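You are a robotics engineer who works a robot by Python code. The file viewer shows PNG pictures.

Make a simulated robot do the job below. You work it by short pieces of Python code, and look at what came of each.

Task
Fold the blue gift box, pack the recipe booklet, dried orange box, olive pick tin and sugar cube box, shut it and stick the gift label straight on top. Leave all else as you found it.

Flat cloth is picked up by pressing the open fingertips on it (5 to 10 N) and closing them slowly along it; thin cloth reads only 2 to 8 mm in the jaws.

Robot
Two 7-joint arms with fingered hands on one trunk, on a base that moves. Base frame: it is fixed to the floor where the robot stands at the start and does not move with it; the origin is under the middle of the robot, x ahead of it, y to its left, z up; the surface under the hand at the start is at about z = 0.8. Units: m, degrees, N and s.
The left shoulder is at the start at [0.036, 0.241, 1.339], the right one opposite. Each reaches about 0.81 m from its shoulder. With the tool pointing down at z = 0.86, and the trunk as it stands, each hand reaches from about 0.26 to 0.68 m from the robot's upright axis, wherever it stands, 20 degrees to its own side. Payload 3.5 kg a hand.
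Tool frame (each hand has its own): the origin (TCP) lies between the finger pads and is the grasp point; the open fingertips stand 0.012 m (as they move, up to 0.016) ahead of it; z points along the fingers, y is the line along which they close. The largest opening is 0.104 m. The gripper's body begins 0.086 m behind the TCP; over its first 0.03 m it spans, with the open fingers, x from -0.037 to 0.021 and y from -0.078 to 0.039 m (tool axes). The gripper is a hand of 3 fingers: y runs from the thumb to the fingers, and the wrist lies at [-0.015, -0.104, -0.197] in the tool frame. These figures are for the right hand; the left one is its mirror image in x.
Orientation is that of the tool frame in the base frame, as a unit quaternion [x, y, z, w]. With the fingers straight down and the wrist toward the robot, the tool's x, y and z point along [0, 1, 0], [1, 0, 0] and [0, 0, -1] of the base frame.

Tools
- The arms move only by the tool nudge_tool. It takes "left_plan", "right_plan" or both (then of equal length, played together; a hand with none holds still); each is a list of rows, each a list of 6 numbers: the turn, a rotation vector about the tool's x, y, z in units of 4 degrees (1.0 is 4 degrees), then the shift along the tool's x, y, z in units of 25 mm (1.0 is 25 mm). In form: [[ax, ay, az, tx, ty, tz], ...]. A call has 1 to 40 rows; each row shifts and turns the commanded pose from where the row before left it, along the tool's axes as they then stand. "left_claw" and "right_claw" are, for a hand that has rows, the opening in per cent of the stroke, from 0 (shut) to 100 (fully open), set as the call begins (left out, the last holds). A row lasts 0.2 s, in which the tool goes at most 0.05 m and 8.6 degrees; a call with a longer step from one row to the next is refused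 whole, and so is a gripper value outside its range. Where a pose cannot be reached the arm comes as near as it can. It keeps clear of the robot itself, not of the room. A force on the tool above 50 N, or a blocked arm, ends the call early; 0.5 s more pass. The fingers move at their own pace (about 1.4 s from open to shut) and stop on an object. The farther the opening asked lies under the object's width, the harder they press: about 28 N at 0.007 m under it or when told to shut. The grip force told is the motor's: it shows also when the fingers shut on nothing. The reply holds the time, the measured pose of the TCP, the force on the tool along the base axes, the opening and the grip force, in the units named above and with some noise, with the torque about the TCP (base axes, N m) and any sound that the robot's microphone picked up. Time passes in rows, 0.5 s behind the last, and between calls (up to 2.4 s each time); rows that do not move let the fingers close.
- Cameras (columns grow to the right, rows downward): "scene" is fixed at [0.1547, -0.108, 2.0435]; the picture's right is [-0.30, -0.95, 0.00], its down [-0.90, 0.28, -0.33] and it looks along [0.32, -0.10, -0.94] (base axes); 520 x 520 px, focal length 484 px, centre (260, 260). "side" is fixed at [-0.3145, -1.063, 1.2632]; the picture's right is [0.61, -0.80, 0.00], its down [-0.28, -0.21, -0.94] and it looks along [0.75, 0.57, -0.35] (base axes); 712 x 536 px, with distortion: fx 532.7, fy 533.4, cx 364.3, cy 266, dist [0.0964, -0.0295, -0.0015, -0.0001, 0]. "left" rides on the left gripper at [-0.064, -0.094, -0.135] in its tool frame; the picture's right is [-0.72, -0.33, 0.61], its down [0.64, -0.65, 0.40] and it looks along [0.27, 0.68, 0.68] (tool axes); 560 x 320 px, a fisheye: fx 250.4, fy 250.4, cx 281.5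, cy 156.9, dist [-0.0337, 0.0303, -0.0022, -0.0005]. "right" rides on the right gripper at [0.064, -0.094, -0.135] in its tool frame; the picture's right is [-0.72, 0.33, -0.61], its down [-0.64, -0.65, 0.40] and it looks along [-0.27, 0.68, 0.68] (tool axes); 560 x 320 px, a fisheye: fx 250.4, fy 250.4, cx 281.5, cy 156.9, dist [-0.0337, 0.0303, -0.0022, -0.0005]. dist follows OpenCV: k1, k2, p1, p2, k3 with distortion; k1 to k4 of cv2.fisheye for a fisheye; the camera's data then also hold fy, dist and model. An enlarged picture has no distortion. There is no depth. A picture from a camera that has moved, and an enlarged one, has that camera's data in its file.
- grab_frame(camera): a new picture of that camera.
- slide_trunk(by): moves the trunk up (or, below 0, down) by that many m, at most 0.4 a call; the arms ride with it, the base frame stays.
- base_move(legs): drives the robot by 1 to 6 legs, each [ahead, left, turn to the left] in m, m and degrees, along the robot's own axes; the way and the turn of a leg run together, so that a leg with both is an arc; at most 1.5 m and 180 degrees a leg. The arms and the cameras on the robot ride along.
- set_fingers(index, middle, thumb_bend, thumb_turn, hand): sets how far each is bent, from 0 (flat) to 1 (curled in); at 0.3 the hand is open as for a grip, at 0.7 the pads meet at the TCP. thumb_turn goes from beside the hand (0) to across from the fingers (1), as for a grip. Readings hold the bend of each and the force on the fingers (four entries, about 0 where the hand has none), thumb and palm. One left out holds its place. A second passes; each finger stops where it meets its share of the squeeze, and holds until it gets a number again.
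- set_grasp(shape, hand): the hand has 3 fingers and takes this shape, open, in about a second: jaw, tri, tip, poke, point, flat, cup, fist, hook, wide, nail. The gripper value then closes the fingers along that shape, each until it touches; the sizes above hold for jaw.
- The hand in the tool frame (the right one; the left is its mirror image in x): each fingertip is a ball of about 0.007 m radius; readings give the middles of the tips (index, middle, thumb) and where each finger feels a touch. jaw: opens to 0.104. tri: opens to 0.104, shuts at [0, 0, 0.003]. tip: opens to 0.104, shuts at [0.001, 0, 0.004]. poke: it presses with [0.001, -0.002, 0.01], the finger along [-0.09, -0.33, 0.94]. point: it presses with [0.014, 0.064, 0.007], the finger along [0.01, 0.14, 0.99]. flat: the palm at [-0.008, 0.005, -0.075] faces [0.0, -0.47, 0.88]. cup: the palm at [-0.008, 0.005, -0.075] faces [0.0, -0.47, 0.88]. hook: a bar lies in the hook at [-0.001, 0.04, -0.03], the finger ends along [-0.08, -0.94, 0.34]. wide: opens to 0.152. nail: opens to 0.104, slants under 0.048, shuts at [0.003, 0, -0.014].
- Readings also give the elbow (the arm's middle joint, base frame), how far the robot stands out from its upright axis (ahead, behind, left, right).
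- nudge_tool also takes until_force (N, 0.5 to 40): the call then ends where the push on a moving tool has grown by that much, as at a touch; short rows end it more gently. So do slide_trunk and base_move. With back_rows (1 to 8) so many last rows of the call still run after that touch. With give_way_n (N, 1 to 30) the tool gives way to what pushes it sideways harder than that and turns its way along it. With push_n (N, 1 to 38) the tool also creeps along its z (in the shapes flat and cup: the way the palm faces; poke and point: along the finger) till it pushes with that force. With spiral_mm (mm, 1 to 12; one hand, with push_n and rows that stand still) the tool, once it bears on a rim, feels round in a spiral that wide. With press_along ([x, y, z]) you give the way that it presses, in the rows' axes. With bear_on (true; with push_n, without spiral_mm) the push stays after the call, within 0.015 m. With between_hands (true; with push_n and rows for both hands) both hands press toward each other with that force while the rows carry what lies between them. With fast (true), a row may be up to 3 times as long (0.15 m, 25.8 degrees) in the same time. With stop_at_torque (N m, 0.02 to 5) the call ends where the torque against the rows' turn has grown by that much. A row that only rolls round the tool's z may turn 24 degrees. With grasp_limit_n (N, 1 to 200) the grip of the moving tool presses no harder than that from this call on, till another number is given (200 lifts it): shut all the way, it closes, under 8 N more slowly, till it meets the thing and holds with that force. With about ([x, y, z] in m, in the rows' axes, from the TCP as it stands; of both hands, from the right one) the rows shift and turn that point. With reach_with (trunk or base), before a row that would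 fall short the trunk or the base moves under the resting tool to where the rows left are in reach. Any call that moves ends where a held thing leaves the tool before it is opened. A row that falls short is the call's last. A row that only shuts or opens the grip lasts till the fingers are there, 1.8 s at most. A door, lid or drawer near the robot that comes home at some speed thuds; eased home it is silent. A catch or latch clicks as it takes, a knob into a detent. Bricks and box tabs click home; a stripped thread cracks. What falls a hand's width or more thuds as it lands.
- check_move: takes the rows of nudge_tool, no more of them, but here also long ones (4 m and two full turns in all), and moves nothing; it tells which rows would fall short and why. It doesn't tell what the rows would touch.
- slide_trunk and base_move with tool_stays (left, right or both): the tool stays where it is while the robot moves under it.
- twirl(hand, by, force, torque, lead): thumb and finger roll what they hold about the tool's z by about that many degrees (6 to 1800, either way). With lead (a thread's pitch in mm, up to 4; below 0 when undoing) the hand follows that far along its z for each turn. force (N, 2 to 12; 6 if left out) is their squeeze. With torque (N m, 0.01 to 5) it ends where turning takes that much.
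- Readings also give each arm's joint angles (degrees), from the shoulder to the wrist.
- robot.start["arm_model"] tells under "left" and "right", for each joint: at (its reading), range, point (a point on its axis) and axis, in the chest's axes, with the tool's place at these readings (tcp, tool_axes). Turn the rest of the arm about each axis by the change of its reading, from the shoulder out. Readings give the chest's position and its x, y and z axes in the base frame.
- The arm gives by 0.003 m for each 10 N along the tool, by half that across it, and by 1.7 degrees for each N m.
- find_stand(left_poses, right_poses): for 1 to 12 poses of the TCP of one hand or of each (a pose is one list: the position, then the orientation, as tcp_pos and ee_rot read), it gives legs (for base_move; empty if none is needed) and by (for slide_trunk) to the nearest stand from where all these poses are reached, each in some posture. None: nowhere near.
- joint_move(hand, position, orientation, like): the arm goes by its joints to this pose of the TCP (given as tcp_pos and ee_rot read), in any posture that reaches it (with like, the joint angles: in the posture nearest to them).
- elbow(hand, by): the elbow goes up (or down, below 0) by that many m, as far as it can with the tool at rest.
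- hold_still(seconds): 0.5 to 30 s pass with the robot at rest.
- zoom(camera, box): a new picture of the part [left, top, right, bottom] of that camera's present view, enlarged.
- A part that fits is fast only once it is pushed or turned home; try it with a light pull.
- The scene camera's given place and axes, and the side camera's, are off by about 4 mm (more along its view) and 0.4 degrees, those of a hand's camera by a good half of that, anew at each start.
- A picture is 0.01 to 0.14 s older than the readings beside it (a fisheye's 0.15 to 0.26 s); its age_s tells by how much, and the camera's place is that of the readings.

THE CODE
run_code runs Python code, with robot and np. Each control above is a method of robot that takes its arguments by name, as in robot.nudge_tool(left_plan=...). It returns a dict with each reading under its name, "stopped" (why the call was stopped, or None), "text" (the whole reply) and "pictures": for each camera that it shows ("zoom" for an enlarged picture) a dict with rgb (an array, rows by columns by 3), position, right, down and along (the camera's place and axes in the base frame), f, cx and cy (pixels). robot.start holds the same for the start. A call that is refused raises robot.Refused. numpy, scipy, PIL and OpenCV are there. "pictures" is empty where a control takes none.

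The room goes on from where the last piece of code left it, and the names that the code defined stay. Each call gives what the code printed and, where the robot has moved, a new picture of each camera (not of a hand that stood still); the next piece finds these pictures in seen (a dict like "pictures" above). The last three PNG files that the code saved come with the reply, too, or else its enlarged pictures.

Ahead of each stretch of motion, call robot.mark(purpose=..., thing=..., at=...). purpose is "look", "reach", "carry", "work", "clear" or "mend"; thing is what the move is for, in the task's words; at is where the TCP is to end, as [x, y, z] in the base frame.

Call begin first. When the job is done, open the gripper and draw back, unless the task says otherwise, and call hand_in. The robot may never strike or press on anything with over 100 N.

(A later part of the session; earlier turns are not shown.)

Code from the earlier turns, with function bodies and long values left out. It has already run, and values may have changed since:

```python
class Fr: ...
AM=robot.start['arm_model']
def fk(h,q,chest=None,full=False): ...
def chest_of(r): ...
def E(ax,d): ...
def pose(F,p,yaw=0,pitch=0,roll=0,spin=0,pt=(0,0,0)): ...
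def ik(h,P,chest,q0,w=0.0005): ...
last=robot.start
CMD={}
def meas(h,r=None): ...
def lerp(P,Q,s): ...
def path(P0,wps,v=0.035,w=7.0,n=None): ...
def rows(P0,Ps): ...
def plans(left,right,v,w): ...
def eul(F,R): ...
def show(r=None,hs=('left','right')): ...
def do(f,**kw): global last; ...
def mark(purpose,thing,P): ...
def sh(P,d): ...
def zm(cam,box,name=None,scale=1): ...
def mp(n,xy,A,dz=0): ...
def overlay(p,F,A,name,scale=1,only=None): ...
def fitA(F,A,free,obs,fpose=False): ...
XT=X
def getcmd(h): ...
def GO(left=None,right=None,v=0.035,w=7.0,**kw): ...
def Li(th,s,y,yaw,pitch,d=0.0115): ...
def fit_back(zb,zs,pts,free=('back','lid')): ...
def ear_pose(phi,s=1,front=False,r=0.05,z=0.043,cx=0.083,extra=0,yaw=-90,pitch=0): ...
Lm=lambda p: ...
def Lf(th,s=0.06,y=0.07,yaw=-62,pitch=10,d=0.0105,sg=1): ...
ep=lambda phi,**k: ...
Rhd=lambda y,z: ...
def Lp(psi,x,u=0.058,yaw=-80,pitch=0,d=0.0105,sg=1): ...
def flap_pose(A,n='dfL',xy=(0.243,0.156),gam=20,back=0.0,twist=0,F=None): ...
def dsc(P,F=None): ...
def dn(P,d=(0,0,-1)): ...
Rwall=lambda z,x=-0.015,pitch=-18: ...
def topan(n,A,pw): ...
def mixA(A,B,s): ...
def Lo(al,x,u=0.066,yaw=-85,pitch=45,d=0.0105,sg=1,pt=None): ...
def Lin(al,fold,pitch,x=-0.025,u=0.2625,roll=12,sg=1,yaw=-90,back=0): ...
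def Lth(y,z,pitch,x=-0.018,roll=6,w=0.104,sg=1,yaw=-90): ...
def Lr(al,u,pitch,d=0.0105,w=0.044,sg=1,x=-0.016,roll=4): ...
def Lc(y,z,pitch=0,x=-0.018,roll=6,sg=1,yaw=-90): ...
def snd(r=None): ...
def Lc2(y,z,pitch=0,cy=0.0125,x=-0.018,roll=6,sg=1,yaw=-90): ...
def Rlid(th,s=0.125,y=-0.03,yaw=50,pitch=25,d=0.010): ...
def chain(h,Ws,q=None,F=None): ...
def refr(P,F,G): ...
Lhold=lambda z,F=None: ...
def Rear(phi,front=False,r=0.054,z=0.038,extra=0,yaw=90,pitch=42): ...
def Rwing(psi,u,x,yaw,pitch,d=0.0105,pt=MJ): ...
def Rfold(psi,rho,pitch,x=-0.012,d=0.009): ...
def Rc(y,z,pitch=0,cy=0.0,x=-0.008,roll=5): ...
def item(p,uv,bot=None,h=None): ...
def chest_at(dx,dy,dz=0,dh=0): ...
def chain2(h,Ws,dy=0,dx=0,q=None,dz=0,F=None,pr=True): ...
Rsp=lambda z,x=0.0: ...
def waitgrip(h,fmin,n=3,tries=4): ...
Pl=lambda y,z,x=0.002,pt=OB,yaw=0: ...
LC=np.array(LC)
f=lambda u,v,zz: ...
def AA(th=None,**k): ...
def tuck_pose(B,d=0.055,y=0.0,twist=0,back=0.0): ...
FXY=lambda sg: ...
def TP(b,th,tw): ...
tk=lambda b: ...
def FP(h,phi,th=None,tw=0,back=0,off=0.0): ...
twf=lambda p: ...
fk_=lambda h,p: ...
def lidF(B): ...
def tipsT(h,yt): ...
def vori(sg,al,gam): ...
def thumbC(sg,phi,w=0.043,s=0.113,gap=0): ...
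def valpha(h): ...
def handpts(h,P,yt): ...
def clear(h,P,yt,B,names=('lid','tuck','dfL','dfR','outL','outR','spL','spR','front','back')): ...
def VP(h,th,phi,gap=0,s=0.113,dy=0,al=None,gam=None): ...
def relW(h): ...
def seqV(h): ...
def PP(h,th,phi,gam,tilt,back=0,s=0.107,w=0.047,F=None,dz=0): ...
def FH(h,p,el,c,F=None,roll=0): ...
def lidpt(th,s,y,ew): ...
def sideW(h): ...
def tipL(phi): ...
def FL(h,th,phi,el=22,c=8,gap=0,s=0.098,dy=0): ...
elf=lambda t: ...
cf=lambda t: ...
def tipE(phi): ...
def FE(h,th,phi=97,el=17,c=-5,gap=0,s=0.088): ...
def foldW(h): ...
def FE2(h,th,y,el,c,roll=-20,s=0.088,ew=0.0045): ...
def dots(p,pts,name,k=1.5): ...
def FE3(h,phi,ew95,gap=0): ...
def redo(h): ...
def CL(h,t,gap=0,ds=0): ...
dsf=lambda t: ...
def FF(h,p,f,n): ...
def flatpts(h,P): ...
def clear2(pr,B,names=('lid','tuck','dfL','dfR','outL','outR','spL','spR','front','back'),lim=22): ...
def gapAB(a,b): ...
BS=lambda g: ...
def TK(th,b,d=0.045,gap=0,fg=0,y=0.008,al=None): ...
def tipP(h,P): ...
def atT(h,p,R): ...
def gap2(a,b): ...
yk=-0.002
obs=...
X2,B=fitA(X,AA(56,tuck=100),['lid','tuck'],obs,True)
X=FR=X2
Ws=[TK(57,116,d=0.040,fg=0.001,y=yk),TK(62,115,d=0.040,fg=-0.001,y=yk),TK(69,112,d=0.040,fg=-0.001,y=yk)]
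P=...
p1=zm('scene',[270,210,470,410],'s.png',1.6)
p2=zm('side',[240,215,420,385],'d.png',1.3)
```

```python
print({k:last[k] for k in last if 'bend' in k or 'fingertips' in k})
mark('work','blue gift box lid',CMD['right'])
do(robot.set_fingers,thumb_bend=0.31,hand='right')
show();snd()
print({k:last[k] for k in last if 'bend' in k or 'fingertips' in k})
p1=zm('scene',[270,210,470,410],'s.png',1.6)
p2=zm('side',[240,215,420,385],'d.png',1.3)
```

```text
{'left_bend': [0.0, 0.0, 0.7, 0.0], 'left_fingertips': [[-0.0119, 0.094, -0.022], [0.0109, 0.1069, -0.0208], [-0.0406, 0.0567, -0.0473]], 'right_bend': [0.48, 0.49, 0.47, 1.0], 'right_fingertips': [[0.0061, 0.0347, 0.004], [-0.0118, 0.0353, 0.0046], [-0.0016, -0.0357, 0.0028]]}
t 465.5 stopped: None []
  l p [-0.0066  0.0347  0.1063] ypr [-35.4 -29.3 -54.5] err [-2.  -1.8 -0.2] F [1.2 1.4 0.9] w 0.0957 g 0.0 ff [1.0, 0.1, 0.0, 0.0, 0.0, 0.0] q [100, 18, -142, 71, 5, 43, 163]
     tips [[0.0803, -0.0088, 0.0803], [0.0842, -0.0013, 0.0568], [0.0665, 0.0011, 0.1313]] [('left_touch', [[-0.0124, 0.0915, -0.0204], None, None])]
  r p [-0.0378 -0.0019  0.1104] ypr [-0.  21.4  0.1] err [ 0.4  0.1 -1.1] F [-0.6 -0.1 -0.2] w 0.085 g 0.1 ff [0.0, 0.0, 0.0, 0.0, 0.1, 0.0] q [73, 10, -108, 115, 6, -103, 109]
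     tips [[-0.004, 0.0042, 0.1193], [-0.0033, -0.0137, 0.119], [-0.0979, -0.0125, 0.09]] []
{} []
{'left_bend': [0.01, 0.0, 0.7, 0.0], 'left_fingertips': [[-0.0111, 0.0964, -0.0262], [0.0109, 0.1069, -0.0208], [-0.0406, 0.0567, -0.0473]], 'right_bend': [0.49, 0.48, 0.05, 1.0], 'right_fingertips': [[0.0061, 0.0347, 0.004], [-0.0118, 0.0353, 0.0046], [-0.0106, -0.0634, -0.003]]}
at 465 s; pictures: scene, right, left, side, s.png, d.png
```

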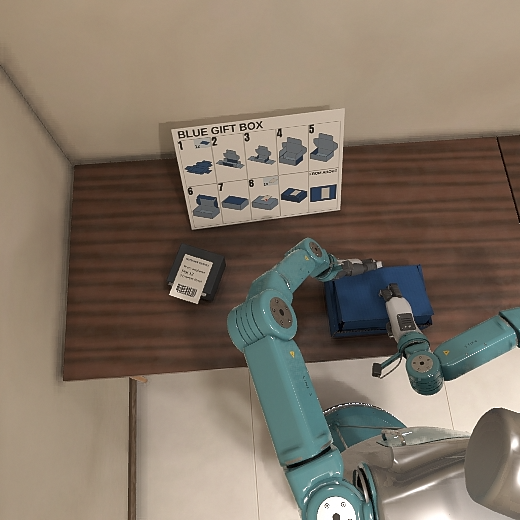

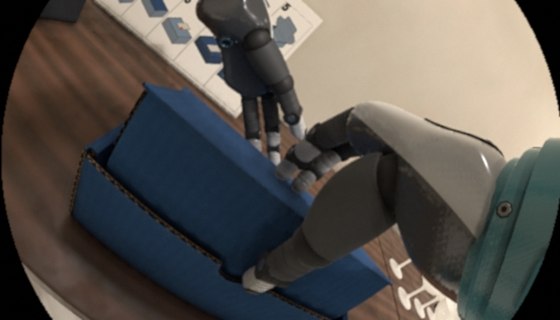

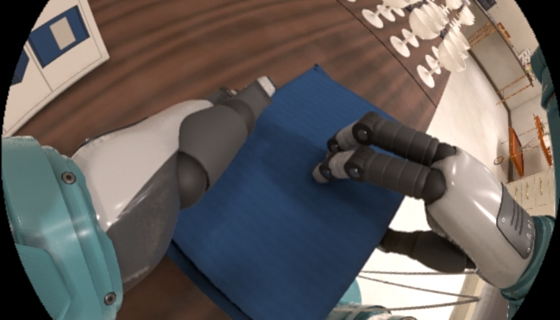

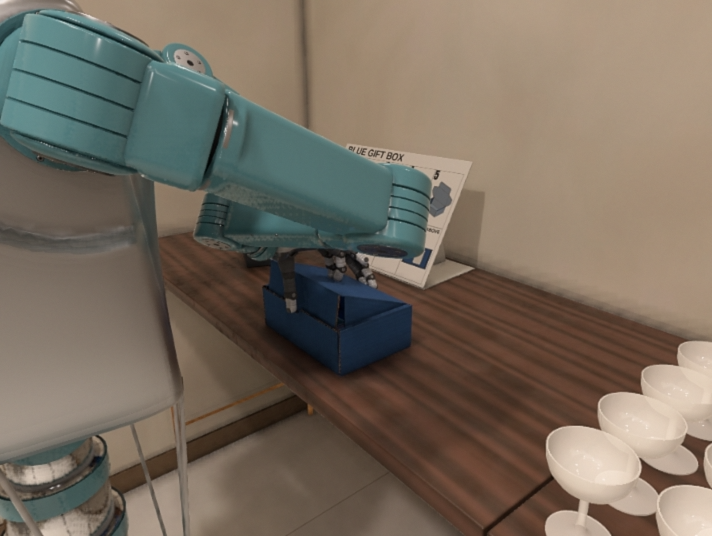

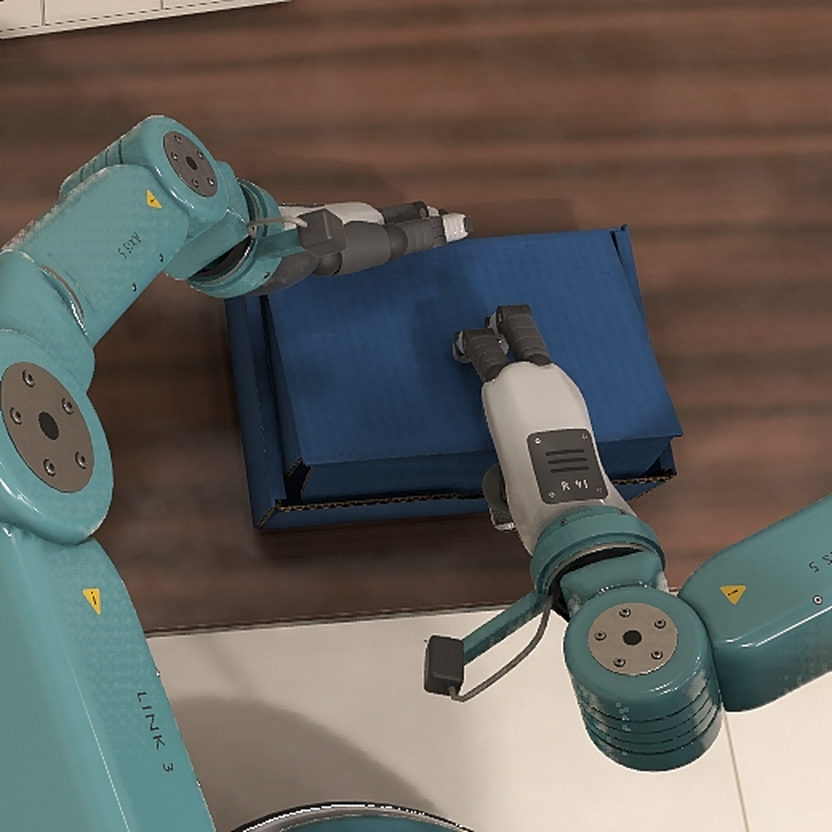

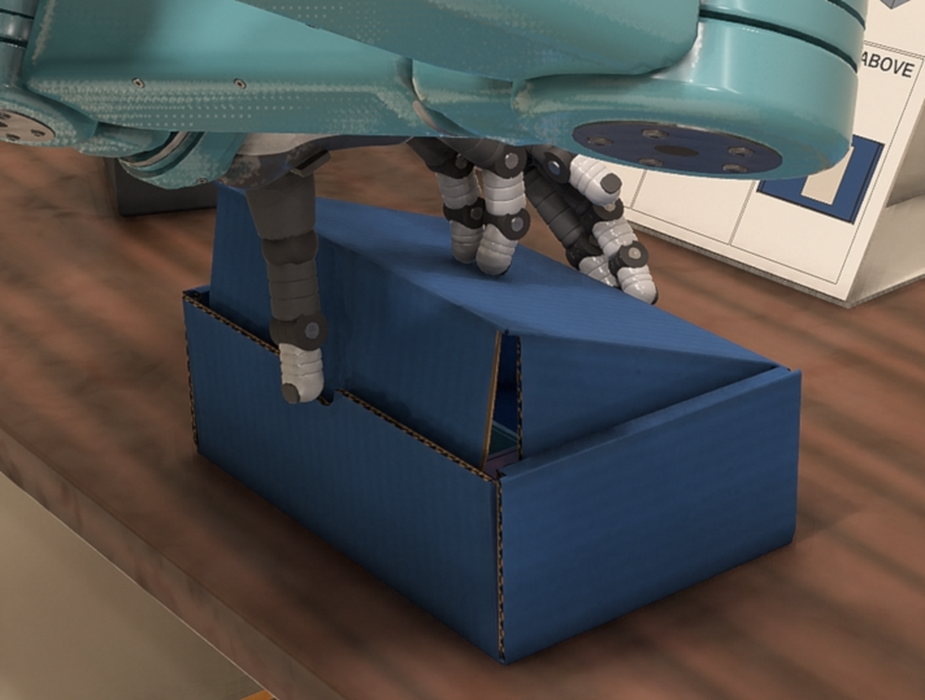

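```python
for j in robot.start['arm_model']['left']['joints'] if 'joints' in robot.start['arm_model']['left'] else []: print(j)
print(np.array([XT.l(c) for c in LC]).round(4))
ch=chest_of(last);print(XT.l(ch[0]),[ (k,last[k]) for k in last if 'stand' in k or 'base' in k or 'trunk' in k])
p6=zm('scene',[155,230,235,310],'s.png',1.6)
p7=zm('side',[220,210,310,280],'d.png',1.3)
```

```text
[[0.2486 0.6175 0.071 ]
 [0.2188 0.5458 0.0721]
 [0.1117 0.59   0.0706]
 [0.1413 0.6612 0.0701]]
[-0.33340445  0.11546581  0.4378    ] [('trunk travel left (down, up)', [-0.333, 0.421]), ('stands out', [0.575, 0.24, 0.395, 0.332])]
at 465 s; pictures: s.png, d.png
```

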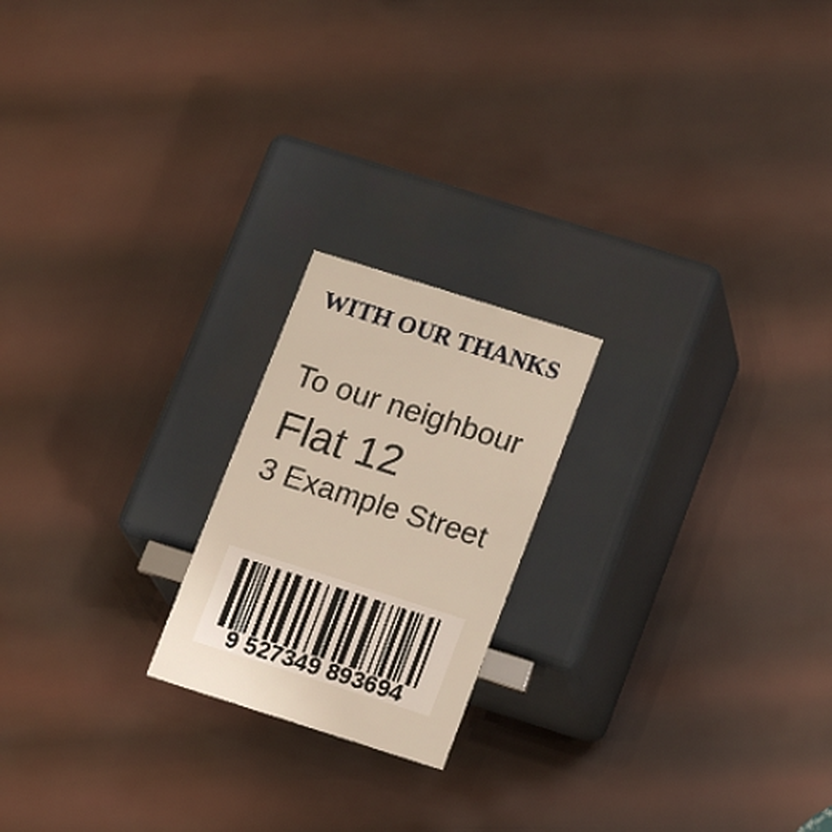

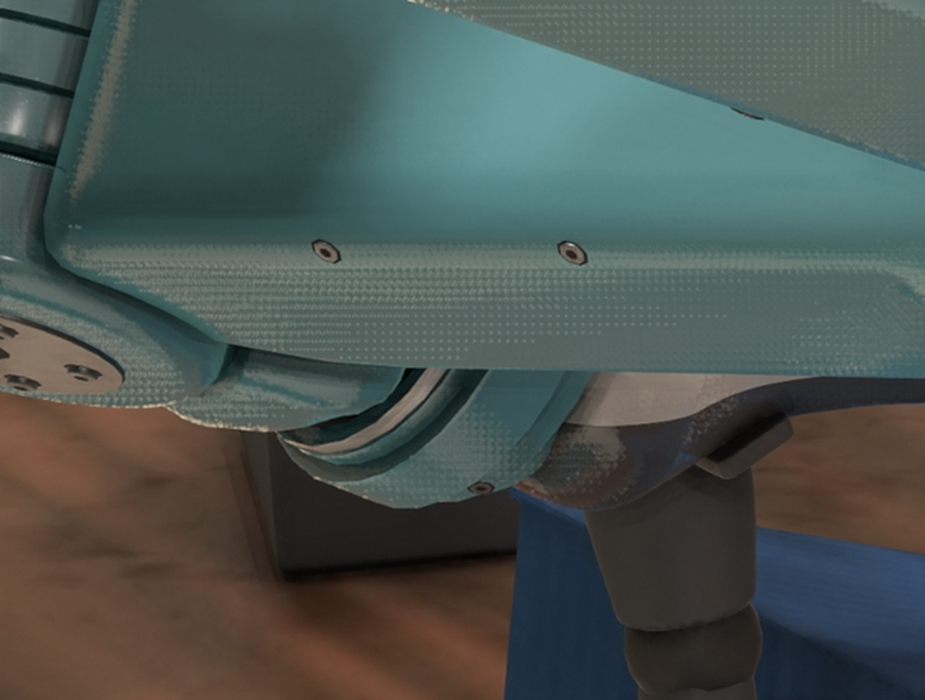

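```python
print(AM['left']['range'])
LCt=np.array([XT.l(c) for c in LC]);ne=(LCt[2]+LCt[3])/2;ax=(LCt[0]+LCt[1])/2-ne;ax/=np.linalg.norm(ax);pp=ne+0.012*ax
def best(h,P,dx=0,dy=0,dz=0,seeds=None):
    ch=chest_of(last);ch=(ch[0]+XT.R@[dx,dy,dz],ch[1]);out=[]
    for q0 in seeds or [[0,40,-25,120,0,-30,140],[20,30,-40,90,80,-40,-30],[0,30,-20,100,60,40,150],[0,30,0,100,0,-20,40],[20,10,-10,80,100,-60,120],[20,10,-10,80,-90,60,-90]]:
        q,e,ea,pts=ik(h,P,ch,q0)
        if e<0.001 and ea<1: out.append((q.round().astype(int).tolist(),[XT.l(np.array(t)).round(2).tolist() for t in pts[3:6:2]]))
    return out
for nm,P in [('pron',pose(XT,pp,yaw=-22.5,pitch=64)),('sup',pose(XT,pp,yaw=-22.5,pitch=85,spin=180))]:
    for dx,dy,dz in[(0,0,0),(0,0,-0.1),(-0.1,0.15,-0.1),(-0.05,0.3,0)]:
        print(nm,dx,dy,dz,best('left',P,dx,dy,dz)[:3])
for nm,P in [('pron',pose(X,[-0.046,-0.02,0.11],pitch=70)),('sup',pose(X,[-0.046,-0.02,0.11],pitch=76,spin=180))]:
    for dx,dy,dz in[(-0.1,0,0),(-0.1,-0.15,0),(-0.15,-0.25,0),(-0.15,-0.25,-0.1)]:
        print('place',nm,dx,dy,dz,best('left',P,dx,dy,dz)[:3])
```

```text
[[-66.0, 170.0], [-23.0, 147.0], [-147.0, 147.0], [2.0, 144.0], [-164.0, 164.0], [-115.0, 115.0], [-172.0, 172.0]]
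pron 0 0 0 [([26, 43, -14, 24, -8, 75, 50], [[-0.21, 0.56, 0.23], [-0.06, 0.72, 0.06]]), ([27, 35, 23, 24, 132, -79, -122], [[-0.21, 0.54, 0.22], [-0.06, 0.72, 0.06]]), ([25, 42, -12, 24, -10, 75, 51], [[-0.21, 0.55, 0.23], [-0.06, 0.72, 0.06]])]
pron 0 0 -0.1 [([4, 49, 8, 65, -15, 53, 65], [[-0.3, 0.59, 0.14], [-0.06, 0.72, 0.06]]), ([13, 31, 35, 65, 123, -65, -96], [[-0.26, 0.53, 0.09], [-0.06, 0.72, 0.06]]), ([3, 55, -1, 65, -1, 52, 57], [[-0.3, 0.6, 0.16], [-0.06, 0.72, 0.06]])]
pron -0.1 0.15 -0.1 [([18, 35, -5, 75, -27, 31, 65], [[-0.34, 0.68, 0.1], [-0.06, 0.72, 0.06]]), ([20, 18, 18, 75, 113, -44, -94], [[-0.32, 0.61, 0.07], [-0.06, 0.72, 0.06]]), ([19, 42, -16, 75, -5, 29, 50], [[-0.34, 0.7, 0.12], [-0.06, 0.72, 0.06]])]
pron -0.05 0.3 0 [([7, 13, -5, 79, -31, 30, 45], [[-0.33, 0.72, 0.14], [-0.06, 0.72, 0.06]]), ([20, 38, -47, 79, 52, 36, -11], [[-0.29, 0.82, 0.2], [-0.06, 0.72, 0.06]]), ([8, 20, -14, 79, -9, 27, 29], [[-0.33, 0.75, 0.15], [-0.06, 0.72, 0.06]])]
sup 0 0 0 [([4, 43, 15, 77, 79, -56, 125], [[-0.3, 0.57, 0.22], [-0.04, 0.68, 0.19]]), ([22, 75, -48, 77, 139, -21, 107], [[-0.27, 0.64, 0.35], [-0.04, 0.68, 0.19]]), ([4, 65, -16, 77, 110, -32, 123], [[-0.29, 0.63, 0.3], [-0.04, 0.68, 0.19]])]
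sup 0 0 -0.1 [([3, 48, 23, 91, 77, -66, 140], [[-0.3, 0.59, 0.14], [-0.04, 0.68, 0.19]]), ([21, 89, -42, 91, 131, -23, 125], [[-0.29, 0.66, 0.32], [-0.04, 0.68, 0.19]]), ([-12, 77, 4, 91, 107, -34, 139], [[-0.31, 0.65, 0.26], [-0.04, 0.68, 0.19]])]
sup -0.1 0.15 -0.1 [([25, 37, -3, 94, 53, -64, 162], [[-0.31, 0.69, 0.12], [-0.04, 0.68, 0.19]]), ([26, 44, -11, 94, 57, -58, 167], [[-0.31, 0.71, 0.14], [-0.04, 0.68, 0.19]]), ([29, 51, -20, 94, 60, -52, 172], [[-0.31, 0.73, 0.16], [-0.04, 0.68, 0.19]])]
sup -0.05 0.3 0 [([11, 15, -10, 103, 25, -58, 169], [[-0.31, 0.73, 0.15], [-0.04, 0.68, 0.19]]), ([98, 36, -147, 103, 164, 35, 129], [[-0.11, 0.82, 0.42], [-0.04, 0.68, 0.19]]), ([11, 18, -12, 103, 26, -56, 172], [[-0.31, 0.74, 0.15], [-0.04, 0.68, 0.19]])]
place pron -0.1 0 0 [([22, 5, -64, 78, -97, -64, 109], [[-0.32, 0.36, 0.15], [-0.17, 0.13, 0.08]]), ([4, -11, -33, 78, 44, 41, -57], [[-0.4, 0.28, 0.14], [-0.17, 0.13, 0.08]]), ([-1, -23, -17, 78, 11, 35, -36], [[-0.42, 0.23, 0.16], [-0.17, 0.13, 0.08]])]
place pron -0.1 -0.15 0 [([12, 25, -49, 94, -100, -53, 118], [[-0.37, 0.31, 0.16], [-0.17, 0.13, 0.08]]), ([-1, 8, -24, 94, 50, 33, -48], [[-0.43, 0.24, 0.13], [-0.17, 0.13, 0.08]]), ([-6, -14, -1, 94, -14, 24, 0], [[-0.45, 0.13, 0.14], [-0.17, 0.13, 0.08]])]
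place pron -0.15 -0.25 0 [([15, 33, -40, 87, -103, -45, 134], [[-0.4, 0.25, 0.18], [-0.17, 0.13, 0.08]]), ([7, 22, -22, 87, 57, 33, -37], [[-0.43, 0.21, 0.15], [-0.17, 0.13, 0.08]]), ([4, -2, 6, 87, -16, 23, 15], [[-0.45, 0.1, 0.13], [-0.17, 0.13, 0.08]])]
place pron -0.15 -0.25 -0.1 [([16, 40, -37, 108, -78, -42, 110], [[-0.4, 0.29, 0.1], [-0.17, 0.13, 0.08]]), ([3, 7, -2, 108, 70, 5, -63], [[-0.45, 0.14, 0.04], [-0.17, 0.13, 0.08]]), ([3, 3, 1, 108, -18, 2, 21], [[-0.45, 0.12, 0.03], [-0.17, 0.13, 0.08]])]
place sup -0.1 0 0 [([71, 8, -97, 96, 25, -85, -85], [[-0.14, 0.37, 0.31], [-0.12, 0.1, 0.26]]), ([20, -15, -38, 96, 153, 84, 34], [[-0.32, 0.26, 0.16], [-0.12, 0.1, 0.26]]), ([60, 8, -85, 96, -164, 89, 84], [[-0.17, 0.37, 0.26], [-0.12, 0.1, 0.26]])]
place sup -0.1 -0.15 0 [([59, 36, -83, 115, 19, -81, -99], [[-0.2, 0.36, 0.28], [-0.12, 0.1, 0.26]]), ([10, -9, -16, 115, 164, 82, 10], [[-0.37, 0.15, 0.14], [-0.12, 0.1, 0.26]]), ([53, 35, -75, 115, -164, 82, 75], [[-0.22, 0.36, 0.26], [-0.12, 0.1, 0.26]])]
place sup -0.15 -0.25 0 [([18, -9, 5, 108, -6, -80, 172], [[-0.37, 0.06, 0.15], [-0.12, 0.1, 0.26]]), ([55, 48, -72, 108, 26, -66, -114], [[-0.29, 0.31, 0.3], [-0.12, 0.1, 0.26]]), ([21, -23, 17, 108, -13, -78, 157], [[-0.37, -0.0, 0.17], [-0.12, 0.1, 0.26]])]
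place sup -0.15 -0.25 -0.1 [([28, -9, 4, 117, -7, -99, 172], [[-0.32, 0.06, 0.07], [-0.12, 0.1, 0.26]]), ([64, 51, -66, 117, 38, -78, -118], [[-0.28, 0.32, 0.23], [-0.12, 0.1, 0.26]]), ([31, -23, 15, 117, -18, -96, 157], [[-0.32, -0.0, 0.09], [-0.12, 0.1, 0.26]])]
at 465 s; pictures: none, as the robot has not moved
```

```python
FP=np.array([-0.003,0.035,0.0043])
def LP(th,s,off,pitch,y=0.0): return pose(X,lidpt(th,s,y,-off),pitch=pitch,pt=FP)
print(lidpt(69.5,0.092,0,-0.0085),X.l(CMD['right'][0]+CMD['right'][1]@FP))
RW=[(LP(69.5,0.108,0.012,19),0.012),(LP(70,0.125,0.0095,16),0.012),(LP(78,0.125,0.0085,13),0.006),(LP(87,0.125,0.0085,10),0.006)]
Lq=CMD['left'];Rm_=lerp(Lq,pose(XT,pp,yaw=-22.5,pitch=62),0.12)[1]
LW=[(sh(Lq,X.R@[0.018,0.004,0.003]),0.008),atT('left',[0.115,0.09,0.105],Lq[1]),atT('left',[0.11,0.19,0.15],Rm_)]
for P in path(Lq,LW,0.025,7): print(tipP('left',P).round(3),clear2(flatpts('left',P),AA(75,tuck=98)))
chain('left',LW);chain('right',RW)
mark('work','blue gift box lid',RW[-1][0])
r=GO(left=LW,right=RW,v=0.025,w=5,hold=2);snd()
p1=zm('scene',[270,210,470,410],'s.png',1.6)
p2=zm('side',[240,215,420,385],'d.png',1.3)
```

```text
[-0.00397143  0.          0.12117128] [-0.00399163 -0.005       0.12015877]
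[0.092 0.002 0.057] {'lid': (1, 2), 'back': (0, 2)}
[0.099 0.004 0.058] {'lid': (8, 2), 'back': (7, 2)}
[0.104 0.014 0.064] {'lid': (14, 2), 'back': (13, 2)}
[0.107 0.034 0.075] {'lid': (19, 1), 'back': (18, 1)}
[0.11  0.055 0.086] {}
[0.113 0.075 0.097] {}
[0.115 0.096 0.108] {}
[0.114 0.119 0.118] {}
[0.113 0.143 0.129] {}
[0.112 0.166 0.139] {}
[0.11 0.19 0.15] {}
[0.013 0.04  0.11 ] [  99.   17. -142.   65.    5.   47.  164.] 0.0 0.0 [[-0.11, 0.3, 0.43], [0.08, 0.2, 0.25]]
[0.026 0.126 0.156] [ 105.   26. -145.   64.    3.   58.  162.] 0.0 0.0 [[-0.13, 0.34, 0.46], [0.09, 0.29, 0.3]]
[0.01  0.22  0.181] [ 116.   45. -147.   81.   -7.   49.  156.] 0.0 0.0 [[-0.19, 0.43, 0.49], [0.03, 0.38, 0.33]]
[-0.052  0.003  0.123] [  73.    9. -105.  118.    9. -106.  108.] 0.0 0.0 [[-0.13, -0.28, 0.31], [-0.22, -0.01, 0.28]]
[-0.07   0.003  0.127] [  73.    9. -103.  121.   12. -109.  107.] 0.0 0.0 [[-0.13, -0.27, 0.31], [-0.22, -0.01, 0.29]]
[-0.076  0.003  0.112] [  71.    9. -103.  120.   14. -107.  107.] 0.0 0.0 [[-0.13, -0.28, 0.3], [-0.22, -0.01, 0.28]]
[-0.08   0.003  0.094] [  70.   10. -103.  118.   15. -104.  107.] 0.0 0.0 [[-0.14, -0.28, 0.3], [-0.22, -0.01, 0.27]]
t 468.3 stopped: None []
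  l p [0.0117 0.2181 0.1811] ypr [-28.9 -19.9 -46.3] err [ 1.5 -2.   0.2] F [-0.2  0.4 -0.4] w 0.0957 g 0.1 ff [0.1, 0.0, 0.0, 0.0, 0.0, 0.1] q [112, 48, -140, 80, -15, 50, 161]
     tips [[0.1029, 0.1796, 0.173], [0.1126, 0.1882, 0.1509], [0.0798, 0.1875, 0.2202]] []
  r p [-0.0805  0.0041  0.0937] ypr [ 0.2 10.2  0.3] err [-0.2  1.1 -0.5] F [1.3 0.8 2.4] w 0.0787 g 1.2 ff [0.0, 2.2, 0.0, 0.1, 0.1, 0.0] q [69, 10, -103, 117, 14, -104, 107]
     tips [[-0.0449, 0.0097, 0.0958], [-0.0437, -0.0076, 0.0966], [-0.1358, -0.0003, 0.0815]] [('right_touch', [None, [-0.0107, 0.0354, 0.0122], None])]
{} []
at 468 s; pictures: scene, right, left, side, s.png, d.png
```

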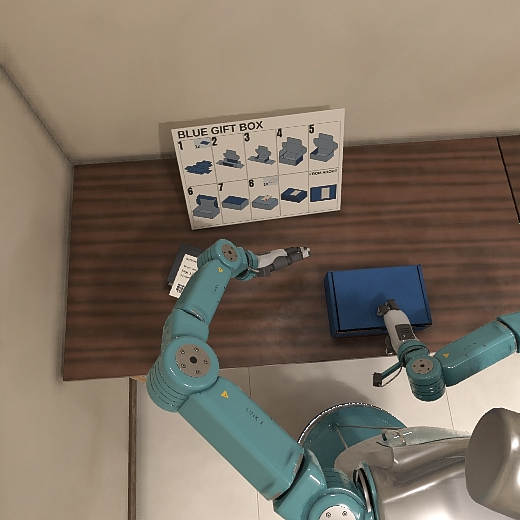

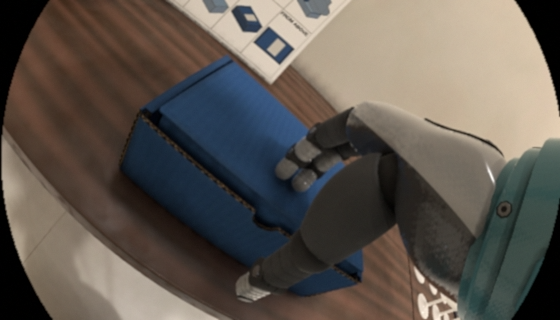

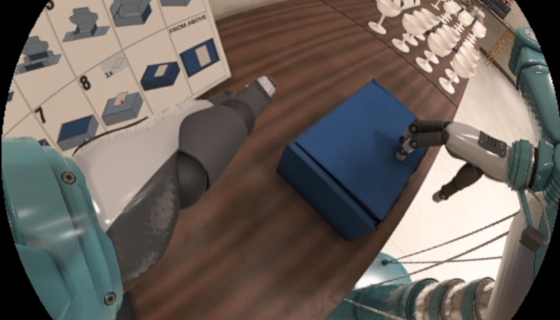

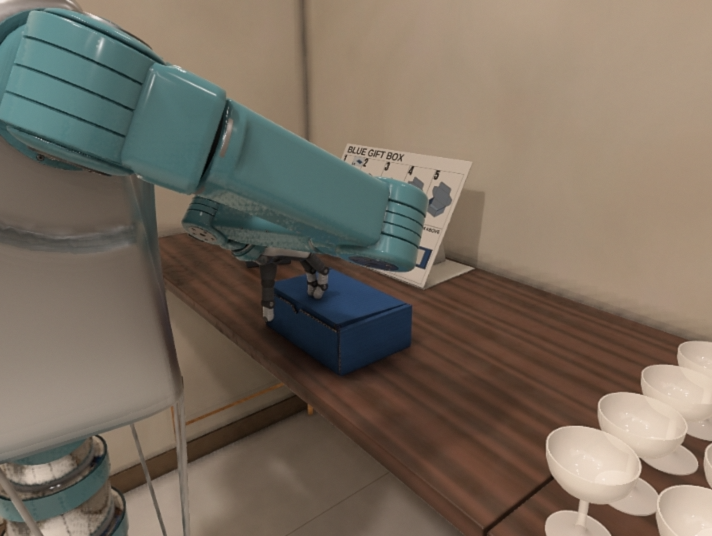

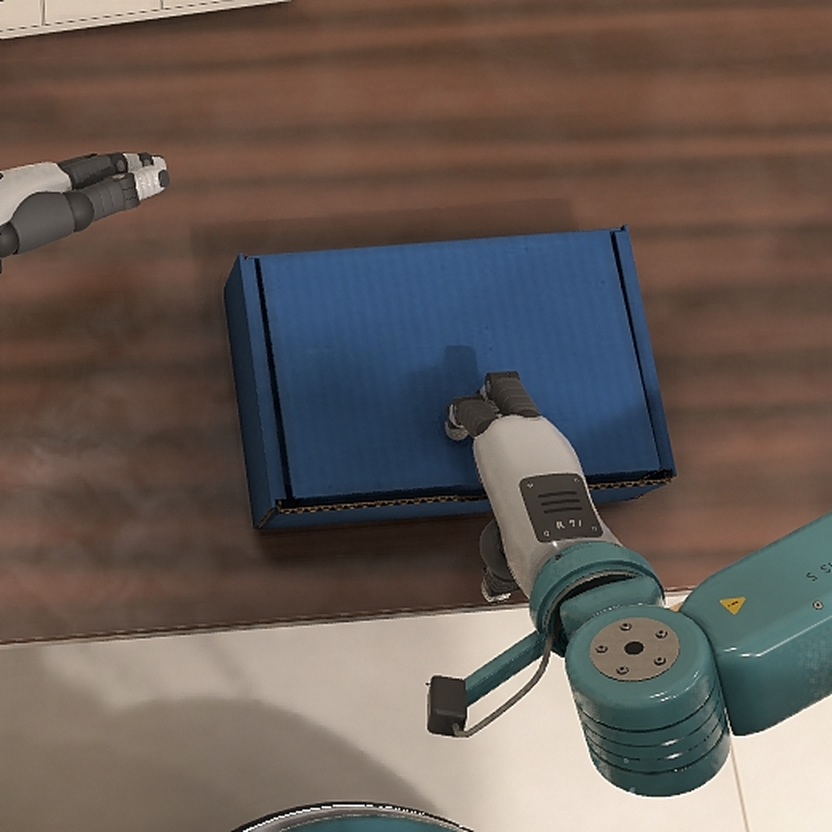

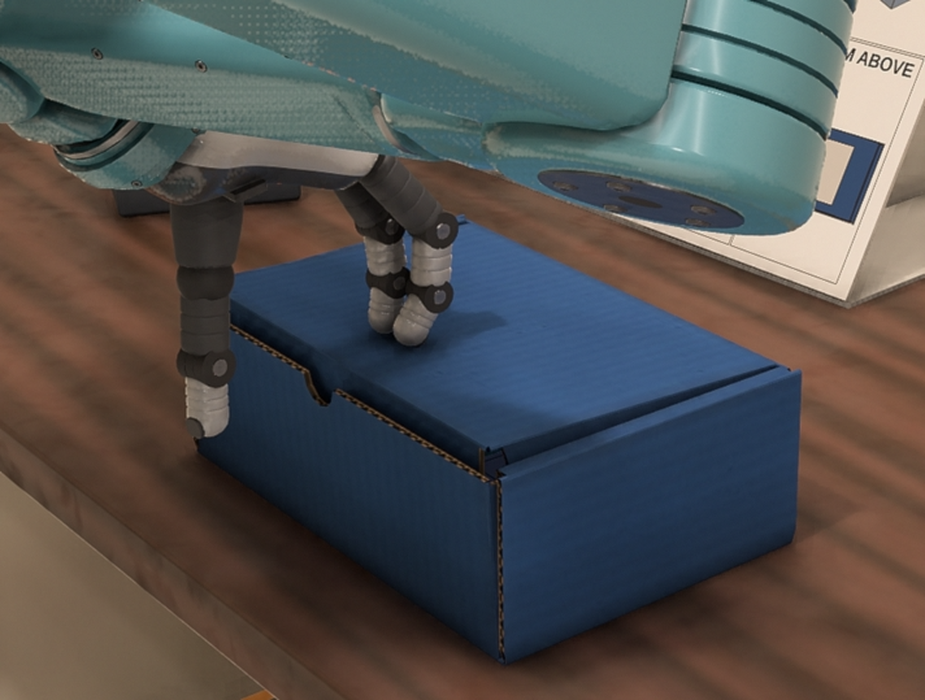

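```python
P=sh(CMD['right'],[0,0,-0.013])
mark('work','blue gift box lid',P)
r=GO(right=[P],v=0.002,until_force=6);snd()
p2=zm('side',[240,215,420,385],'d.png',1.3)
```

```text
t 470.0 stopped: None []
  r p [-0.0803  0.0041  0.0827] ypr [ 0.1 10.6  0.2] err [0.1 1.1 1.5] F [-0.3 -1.4  7.1] w 0.0787 g 2.8 ff [0.0, 6.0, 0.1, 0.0, 0.0, 0.0] q [68, 10, -104, 116, 12, -103, 108]
     tips [[-0.0446, 0.0096, 0.085], [-0.0445, -0.007, 0.0862], [-0.1355, -0.0002, 0.0701]] [('right_touch', [None, [-0.0101, 0.0349, 0.0112], None])]
{} []
at 470 s; pictures: scene, right, side, d.png
```

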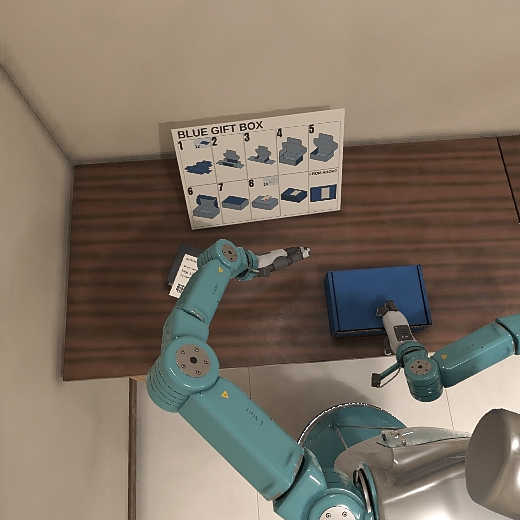

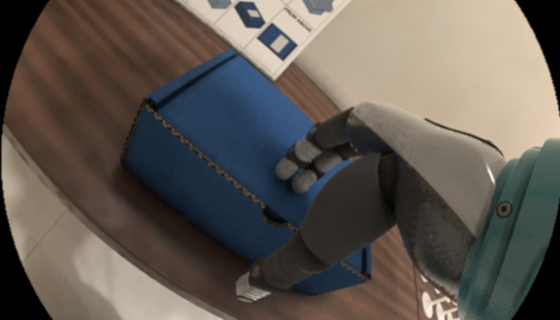

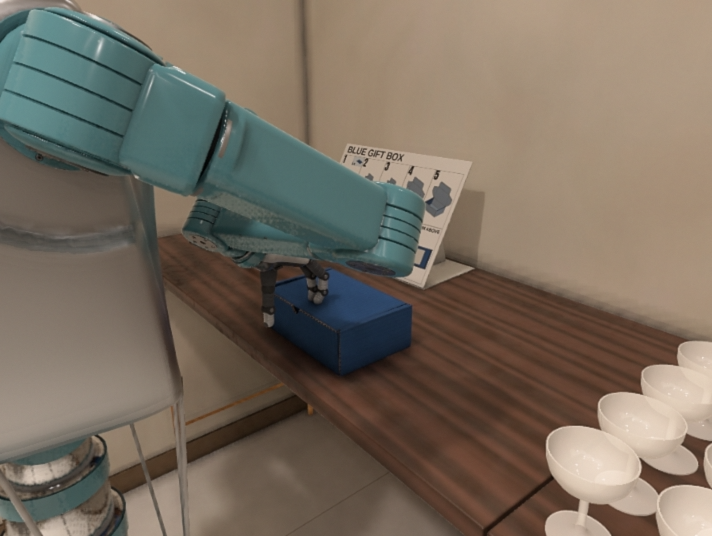

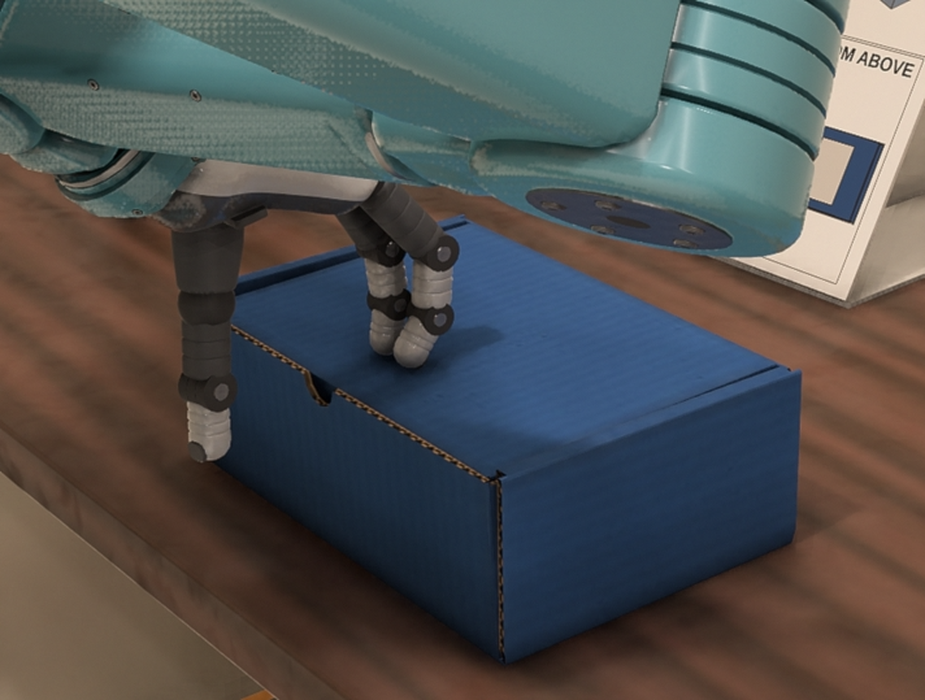

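```python
rgL=np.array(AM['left']['range'])
def fam(h,P,dx=0,dy=0,dz=0,q0=None,n=14,seed=0):
    ch=chest_of(last);ch=(ch[0]+XT.R@[dx,dy,dz],ch[1]);out=[];rs=np.random.RandomState(seed)
    for i in range(n):
        q,e,ea,pts=ik(h,P,ch,np.array(q0)+(rs.randn(7)*[25,25,35,5,30,20,25] if i else 0))
        if e<0.001 and ea<1:
            m=np.minimum(q-rgL[:,0],rgL[:,1]-q).min();out.append((round(m),q.round().astype(int).tolist(),[XT.l(np.array(t)).round(2).tolist() for t in pts[3:6:2]]))
    return sorted(out,reverse=True)
pp=ne+0.012*ax
for rel in(0,-25,-45):
    P=pose(XT,pp,yaw=-22.5+rel,pitch=90,spin=180)
    print('pick',rel,'A',fam('left',P,0,0,0,[4,43,15,77,79,-56,125],6)[:1]);print('     B',fam('left',P,0,0,0,[22,75,-48,77,-41,21,-73],6)[:1])
    Pl=pose(X,[-0.046,-0.02,0.11],yaw=rel,pitch=90,spin=180);Rt=X.R@E('y',13)@X.R.T;Pl=(Pl[0],Rt@Pl[1])
    for dx,dy,dz in[(0,0,0),(-0.1,0,0),(-0.1,-0.2,0)]:
        print('  place',dx,dy,'A',fam('left',Pl,dx,dy,dz,[10,0,-10,108,20,-70,165],6)[:1]);print('             B',fam('left',Pl,dx,dy,dz,[71,8,-97,96,25,-85,-85],6)[:1])
```

```text
pick 0 A [(55, [5, 38, 19, 74, 82, -56, 117], [[-0.29, 0.55, 0.21], [-0.05, 0.68, 0.17]])]
     B [(70, [22, 74, -50, 74, -20, 21, -95], [[-0.27, 0.64, 0.34], [-0.05, 0.68, 0.17]])]
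  place 0 0 A []
             B [(19, [76, 5, -111, 112, 27, -96, -64], [[-0.03, 0.35, 0.33], [-0.12, 0.1, 0.26]])]
  place -0.1 0 A []
             B [(31, [72, 8, -98, 96, 24, -84, -84], [[-0.14, 0.37, 0.31], [-0.12, 0.1, 0.26]])]
  place -0.1 -0.2 A [(0, [8, -23, 4, 117, -16, -77, 166], [[-0.38, 0.04, 0.16], [-0.12, 0.1, 0.26]])]
             B [(27, [84, 43, -114, 117, 22, -67, -81], [[-0.18, 0.34, 0.38], [-0.12, 0.1, 0.26]])]
pick -25 A [(32, [33, 46, 4, 34, 93, -80, 80], [[-0.2, 0.57, 0.26], [-0.01, 0.76, 0.17]])]
     B [(32, [43, 59, -57, 34, -32, 66, -108], [[-0.2, 0.6, 0.31], [-0.01, 0.76, 0.17]])]
  place 0 0 A [(0, [-9, -17, -28, 123, -12, -76, 172], [[-0.36, 0.25, 0.16], [-0.11, 0.18, 0.25]])]
             B [(21, [77, 22, -113, 123, 15, -72, -82], [[-0.05, 0.44, 0.33], [-0.11, 0.18, 0.25]])]
  place -0.1 0 A [(0, [11, -19, -19, 106, -6, -76, 172], [[-0.36, 0.25, 0.16], [-0.11, 0.18, 0.25]])]
             B [(38, [77, 22, -105, 106, 25, -57, -96], [[-0.14, 0.45, 0.34], [-0.11, 0.18, 0.25]])]
  place -0.1 -0.2 A [(9, [13, -14, 16, 116, 15, -90, 143], [[-0.35, 0.09, 0.15], [-0.11, 0.18, 0.25]])]
             B [(28, [86, 56, -116, 116, 25, -34, -106], [[-0.23, 0.39, 0.39], [-0.11, 0.18, 0.25]])]
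pick -45 A []
     B []
  place 0 0 A [(7, [1, -1, -24, 123, 19, -80, 165], [[-0.31, 0.34, 0.14], [-0.08, 0.24, 0.25]])]
             B [(21, [88, 29, -125, 123, 10, -43, -85], [[-0.05, 0.48, 0.38], [-0.08, 0.24, 0.25]])]
  place -0.1 0 A [(11, [18, -4, -18, 103, 24, -78, 161], [[-0.33, 0.32, 0.15], [-0.08, 0.24, 0.25]])]
             B [(41, [76, 31, -102, 103, 38, -34, -126], [[-0.16, 0.49, 0.34], [-0.08, 0.24, 0.25]])]
  place -0.1 -0.2 A [(26, [16, 10, 8, 105, 46, -89, 142], [[-0.34, 0.21, 0.15], [-0.08, 0.24, 0.25]])]
             B [(4, [105, 51, -143, 105, 33, 0, -117], [[-0.21, 0.38, 0.45], [-0.08, 0.24, 0.25]])]
at 470 s; pictures: none, as the robot has not moved
```

```python
REL=-8
def LG(back=0,up=0,inn=0.012,rel=None): 
    rel=REL if rel is None else rel
    return pose(XT,ne+(inn-back)*ax+[0,0,up],yaw=-22.5+rel,pitch=90,spin=180)
ch=chest_of(last)
qs=np.array(last['left_joint angles']);PG=LG(0.06,0.025)
qe,e,ea,_=ik('left',PG,ch,[30,70,-60,85,-15,15,-95]);print(qe.round(),e,ea)
def hw(h,P,yt):
    p,r=handpts(h,P,yt);return np.array([XT.l(X.w(a)) for a in p]),r
Df=Fr(*XT.w(ne)[:2],XT.deg-22.5)
def dgap(h,P,yt):
    p,r=handpts(h,P,yt);q=np.array([Df.l(X.w(a)) for a in p]);lo=np.array([0.025,-0.065,0]);hi=np.array([0.145,0.065,0.071])
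    return round((np.linalg.norm(np.maximum(0,np.maximum(lo-q,q-hi)),axis=1)-r).min()*1000),round((q[:,2]-r).min()*1000)
for s in np.linspace(0,1,11):
    q=qs+(qe-qs)*s;P=fk('left',q,ch);print(round(s,1),XT.l(P[0]).round(3),(XT.R.T@P[1][:,2]).round(2),dgap('left',P,0.03),hw('left',P,0.03)[0][:,0].max().round(2))
print(dgap('left',LG(),0.02),dgap('left',LG(),0.007))
def RP(p,yaw=75,pitch=-5): return pose(X,p,yaw=yaw,pitch=pitch,pt=FP)
RWT=RP([0.045,-0.10,0.14])
chain('right',[RP([-0.04,0,0.12],5,5),RWT,RP([0.045,-0.02,0.088]),RP([-0.045,-0.02,0.088])],F=XT)
```

```text
[  21.   84.  -58.   74.    0.   35. -114.] 3.762796693905874e-07 0.000190601662907159
0.0 [0.104 0.348 0.182] [-0.56 -0.52 -0.65] (186, 154) 0.18
0.1 [0.099 0.35  0.15 ] [-0.45 -0.45 -0.77] (171, 131) 0.16
0.2 [0.101 0.359 0.119] [-0.25 -0.42 -0.87] (142, 103) 0.15
0.3 [0.107 0.377 0.092] [ 0.02 -0.39 -0.92] (115, 71) 0.13
0.4 [0.116 0.405 0.071] [ 0.31 -0.34 -0.89] (85, 49) 0.13
0.5 [0.123 0.442 0.056] [ 0.58 -0.26 -0.77] (55, 39) 0.13
0.6 [0.126 0.486 0.051] [ 0.79 -0.19 -0.59] (25, 36) 0.14
0.7 [0.123 0.532 0.054] [ 0.92 -0.16 -0.36] (-8, 30) 0.13
0.8 [0.113 0.576 0.064] [ 0.97 -0.21 -0.16] (9, 28) 0.12
0.9 [0.099 0.614 0.079] [ 0.94 -0.33 -0.02] (34, 28) 0.11
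1.0 [0.082 0.644 0.095] [ 0.86 -0.51  0.  ] (61, 41) 0.09
(1, 23) (1, 28)
[0.018 0.132 0.121] [  73.   13.  -98.  120.   23. -100.  100.] 0.0 0.0 [[-0.04, -0.17, 0.32], [-0.1, 0.11, 0.31]]
[ 0.126 -0.001  0.147] [ 82.  40. -86.  93.  93. -56. -26.] 0.0 0.0 [[-0.07, -0.3, 0.38], [0.12, -0.09, 0.35]]
[0.126 0.079 0.095] [ 78.  26. -90.  85.  85. -50. -19.] 0.0 0.0 [[-0.04, -0.23, 0.35], [0.12, -0.01, 0.3]]
[0.036 0.079 0.095] [ 75.  34. -91. 109.  68. -52.   1.] 0.0 0.0 [[-0.06, -0.27, 0.34], [0.03, -0.01, 0.3]]
at 470 s; pictures: none, as the robot has not moved
```

```python
from scipy.interpolate import CubicSpline
cs=CubicSpline([0,0.35,0.7,1],[XT.l(CMD['left'][0]),[0.07,0.43,0.165],[0.055,0.565,0.13],XT.l(PG[0])],bc_type='natural')
LWp=[(XT.w(cs(s)),fk('left',qs+(qe-qs)*s,ch)[1]) for s in np.linspace(0,1,11)[1:]];LWp[-1]=PG
q=qs
for P in LWp:
    q,e,ea,pts=ik('left',P,ch,q);print(XT.l(P[0]).round(3),q.round(),round(e,4),dgap('left',P,0.04),[XT.l(np.array(t)).round(2).tolist() for t in pts[3:6:2]])
RW=[(sh(CMD['right'],[0,0,0.012]),0.004),RP([-0.03,-0.02,0.13],12,3),RWT]
d=plans(LWp,RW,0.035,8.4);print(len(d['left']))
r=robot.check_move(left_plan=rows(CMD['left'],d['left']),right_plan=rows(CMD['right'],d['right']));print(r['text'])
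```

```text
[0.093 0.369 0.178] [ 108.   55. -132.   81.  -16.   52.  136.] 0.0 (186, 159) [[-0.13, 0.59, 0.46], [0.11, 0.54, 0.32]]
[0.084 0.389 0.174] [ 104.   63. -125.   85.  -17.   52.  112.] 0.0 (169, 156) [[-0.16, 0.61, 0.44], [0.08, 0.56, 0.32]]
[0.074 0.415 0.168] [ 101.   71. -121.   90.  -18.   50.   88.] 0.0 (142, 144) [[-0.2, 0.63, 0.43], [0.05, 0.59, 0.31]]
[0.066 0.447 0.161] [  97.   80. -118.   94.  -18.   48.   63.] 0.0 (113, 136) [[-0.24, 0.65, 0.43], [0.01, 0.61, 0.3]]
[0.059 0.487 0.152] [  95.   87. -118.   96.  -16.   46.   34.] 0.0 (90, 133) [[-0.28, 0.65, 0.42], [-0.03, 0.64, 0.29]]
[0.055 0.527 0.141] [  93.   91. -121.   96.  -12.   44.    4.] 0.0 (84, 127) [[-0.3, 0.66, 0.42], [-0.07, 0.66, 0.27]]
[0.055 0.565 0.13 ] [  93.   93. -125.   93.   -6.   42.  -28.] 0.0 (85, 103) [[-0.31, 0.66, 0.42], [-0.09, 0.68, 0.25]]
[0.061 0.596 0.118] [  92.   92. -129.   89.    2.   39.  -61.] 0.0 (67, 77) [[-0.31, 0.66, 0.42], [-0.1, 0.7, 0.23]]
[0.07  0.621 0.107] [  87.   88. -129.   82.   12.   37.  -95.] 0.0 (63, 50) [[-0.29, 0.66, 0.41], [-0.1, 0.71, 0.21]]
[0.082 0.644 0.095] [  80.   83. -126.   74.   19.   36. -126.] 0.0 (61, 35) [[-0.27, 0.65, 0.41], [-0.1, 0.73, 0.2]]
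29
every row is in reach
left fingertips at the last pose, as now bent (base frame): [[0.453, 0.037, 0.799], [0.441, 0.017, 0.788], [0.457, 0.072, 0.839]]
right fingertips at the last pose, as now bent (base frame): [[0.368, -0.591, 0.94], [0.384, -0.6, 0.941], [0.333, -0.677, 0.95]]
at 470 s; pictures: scene, side
```

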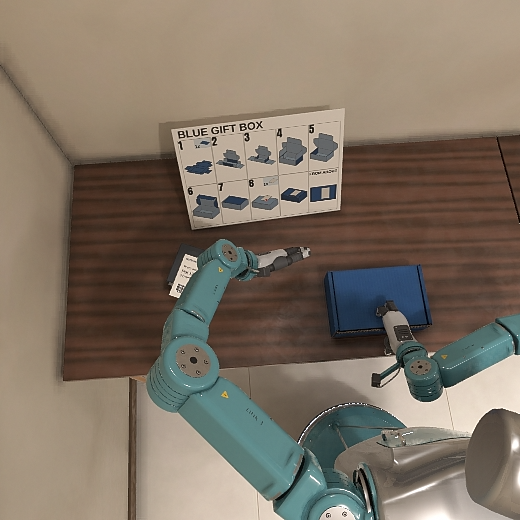

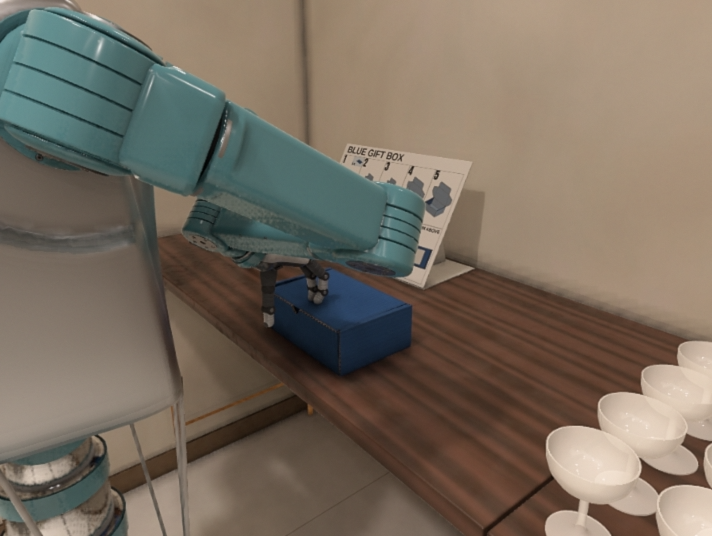

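```python
mark('reach','gift label',PG)
do(robot.set_grasp,shape='jaw',hand='left')
r=GO(left=LWp,right=RW,v=0.035,w=8.4,left_claw=26);snd()
p1=zm('scene',[270,210,470,410],'s.png',1.6)
p2=zm('side',[240,215,420,385],'d.png',1.3)
```

```text
t 477.4 stopped: None []
  l p [-0.0112  0.5101  0.0946] ypr [152.8 -89.8   3.6] err [-0.6 -1.9 -0.2] F [ 0.8 -0.7  0.8] w 0.0264 g 0.0 ff [0.0, 0.0, 0.0, 0.1, 0.0, 0.0] q [71, 84, -115, 75, 15, 35, -123]
     tips [[-0.0049, 0.5136, 0.0734], [-0.0128, 0.4989, 0.074], [-0.0088, 0.5093, 0.1161]] []
  r p [ 0.0348 -0.1314  0.1461] ypr [75.2 -4.8 -0. ] err [ 1.6  1.2 -1.2] F [ 0.5  0.1 -0.1] w 0.0787 g 0.1 ff [0.1, 0.0, 0.0, 0.1, 0.0, 0.0] q [92, 39, -100, 93, 101, -48, -27]
     tips [[0.0385, -0.0962, 0.1388], [0.056, -0.1014, 0.1389], [0.0244, -0.1872, 0.1487]] []
{} []
at 477 s; pictures: scene, right, left, side, s.png, d.png
```

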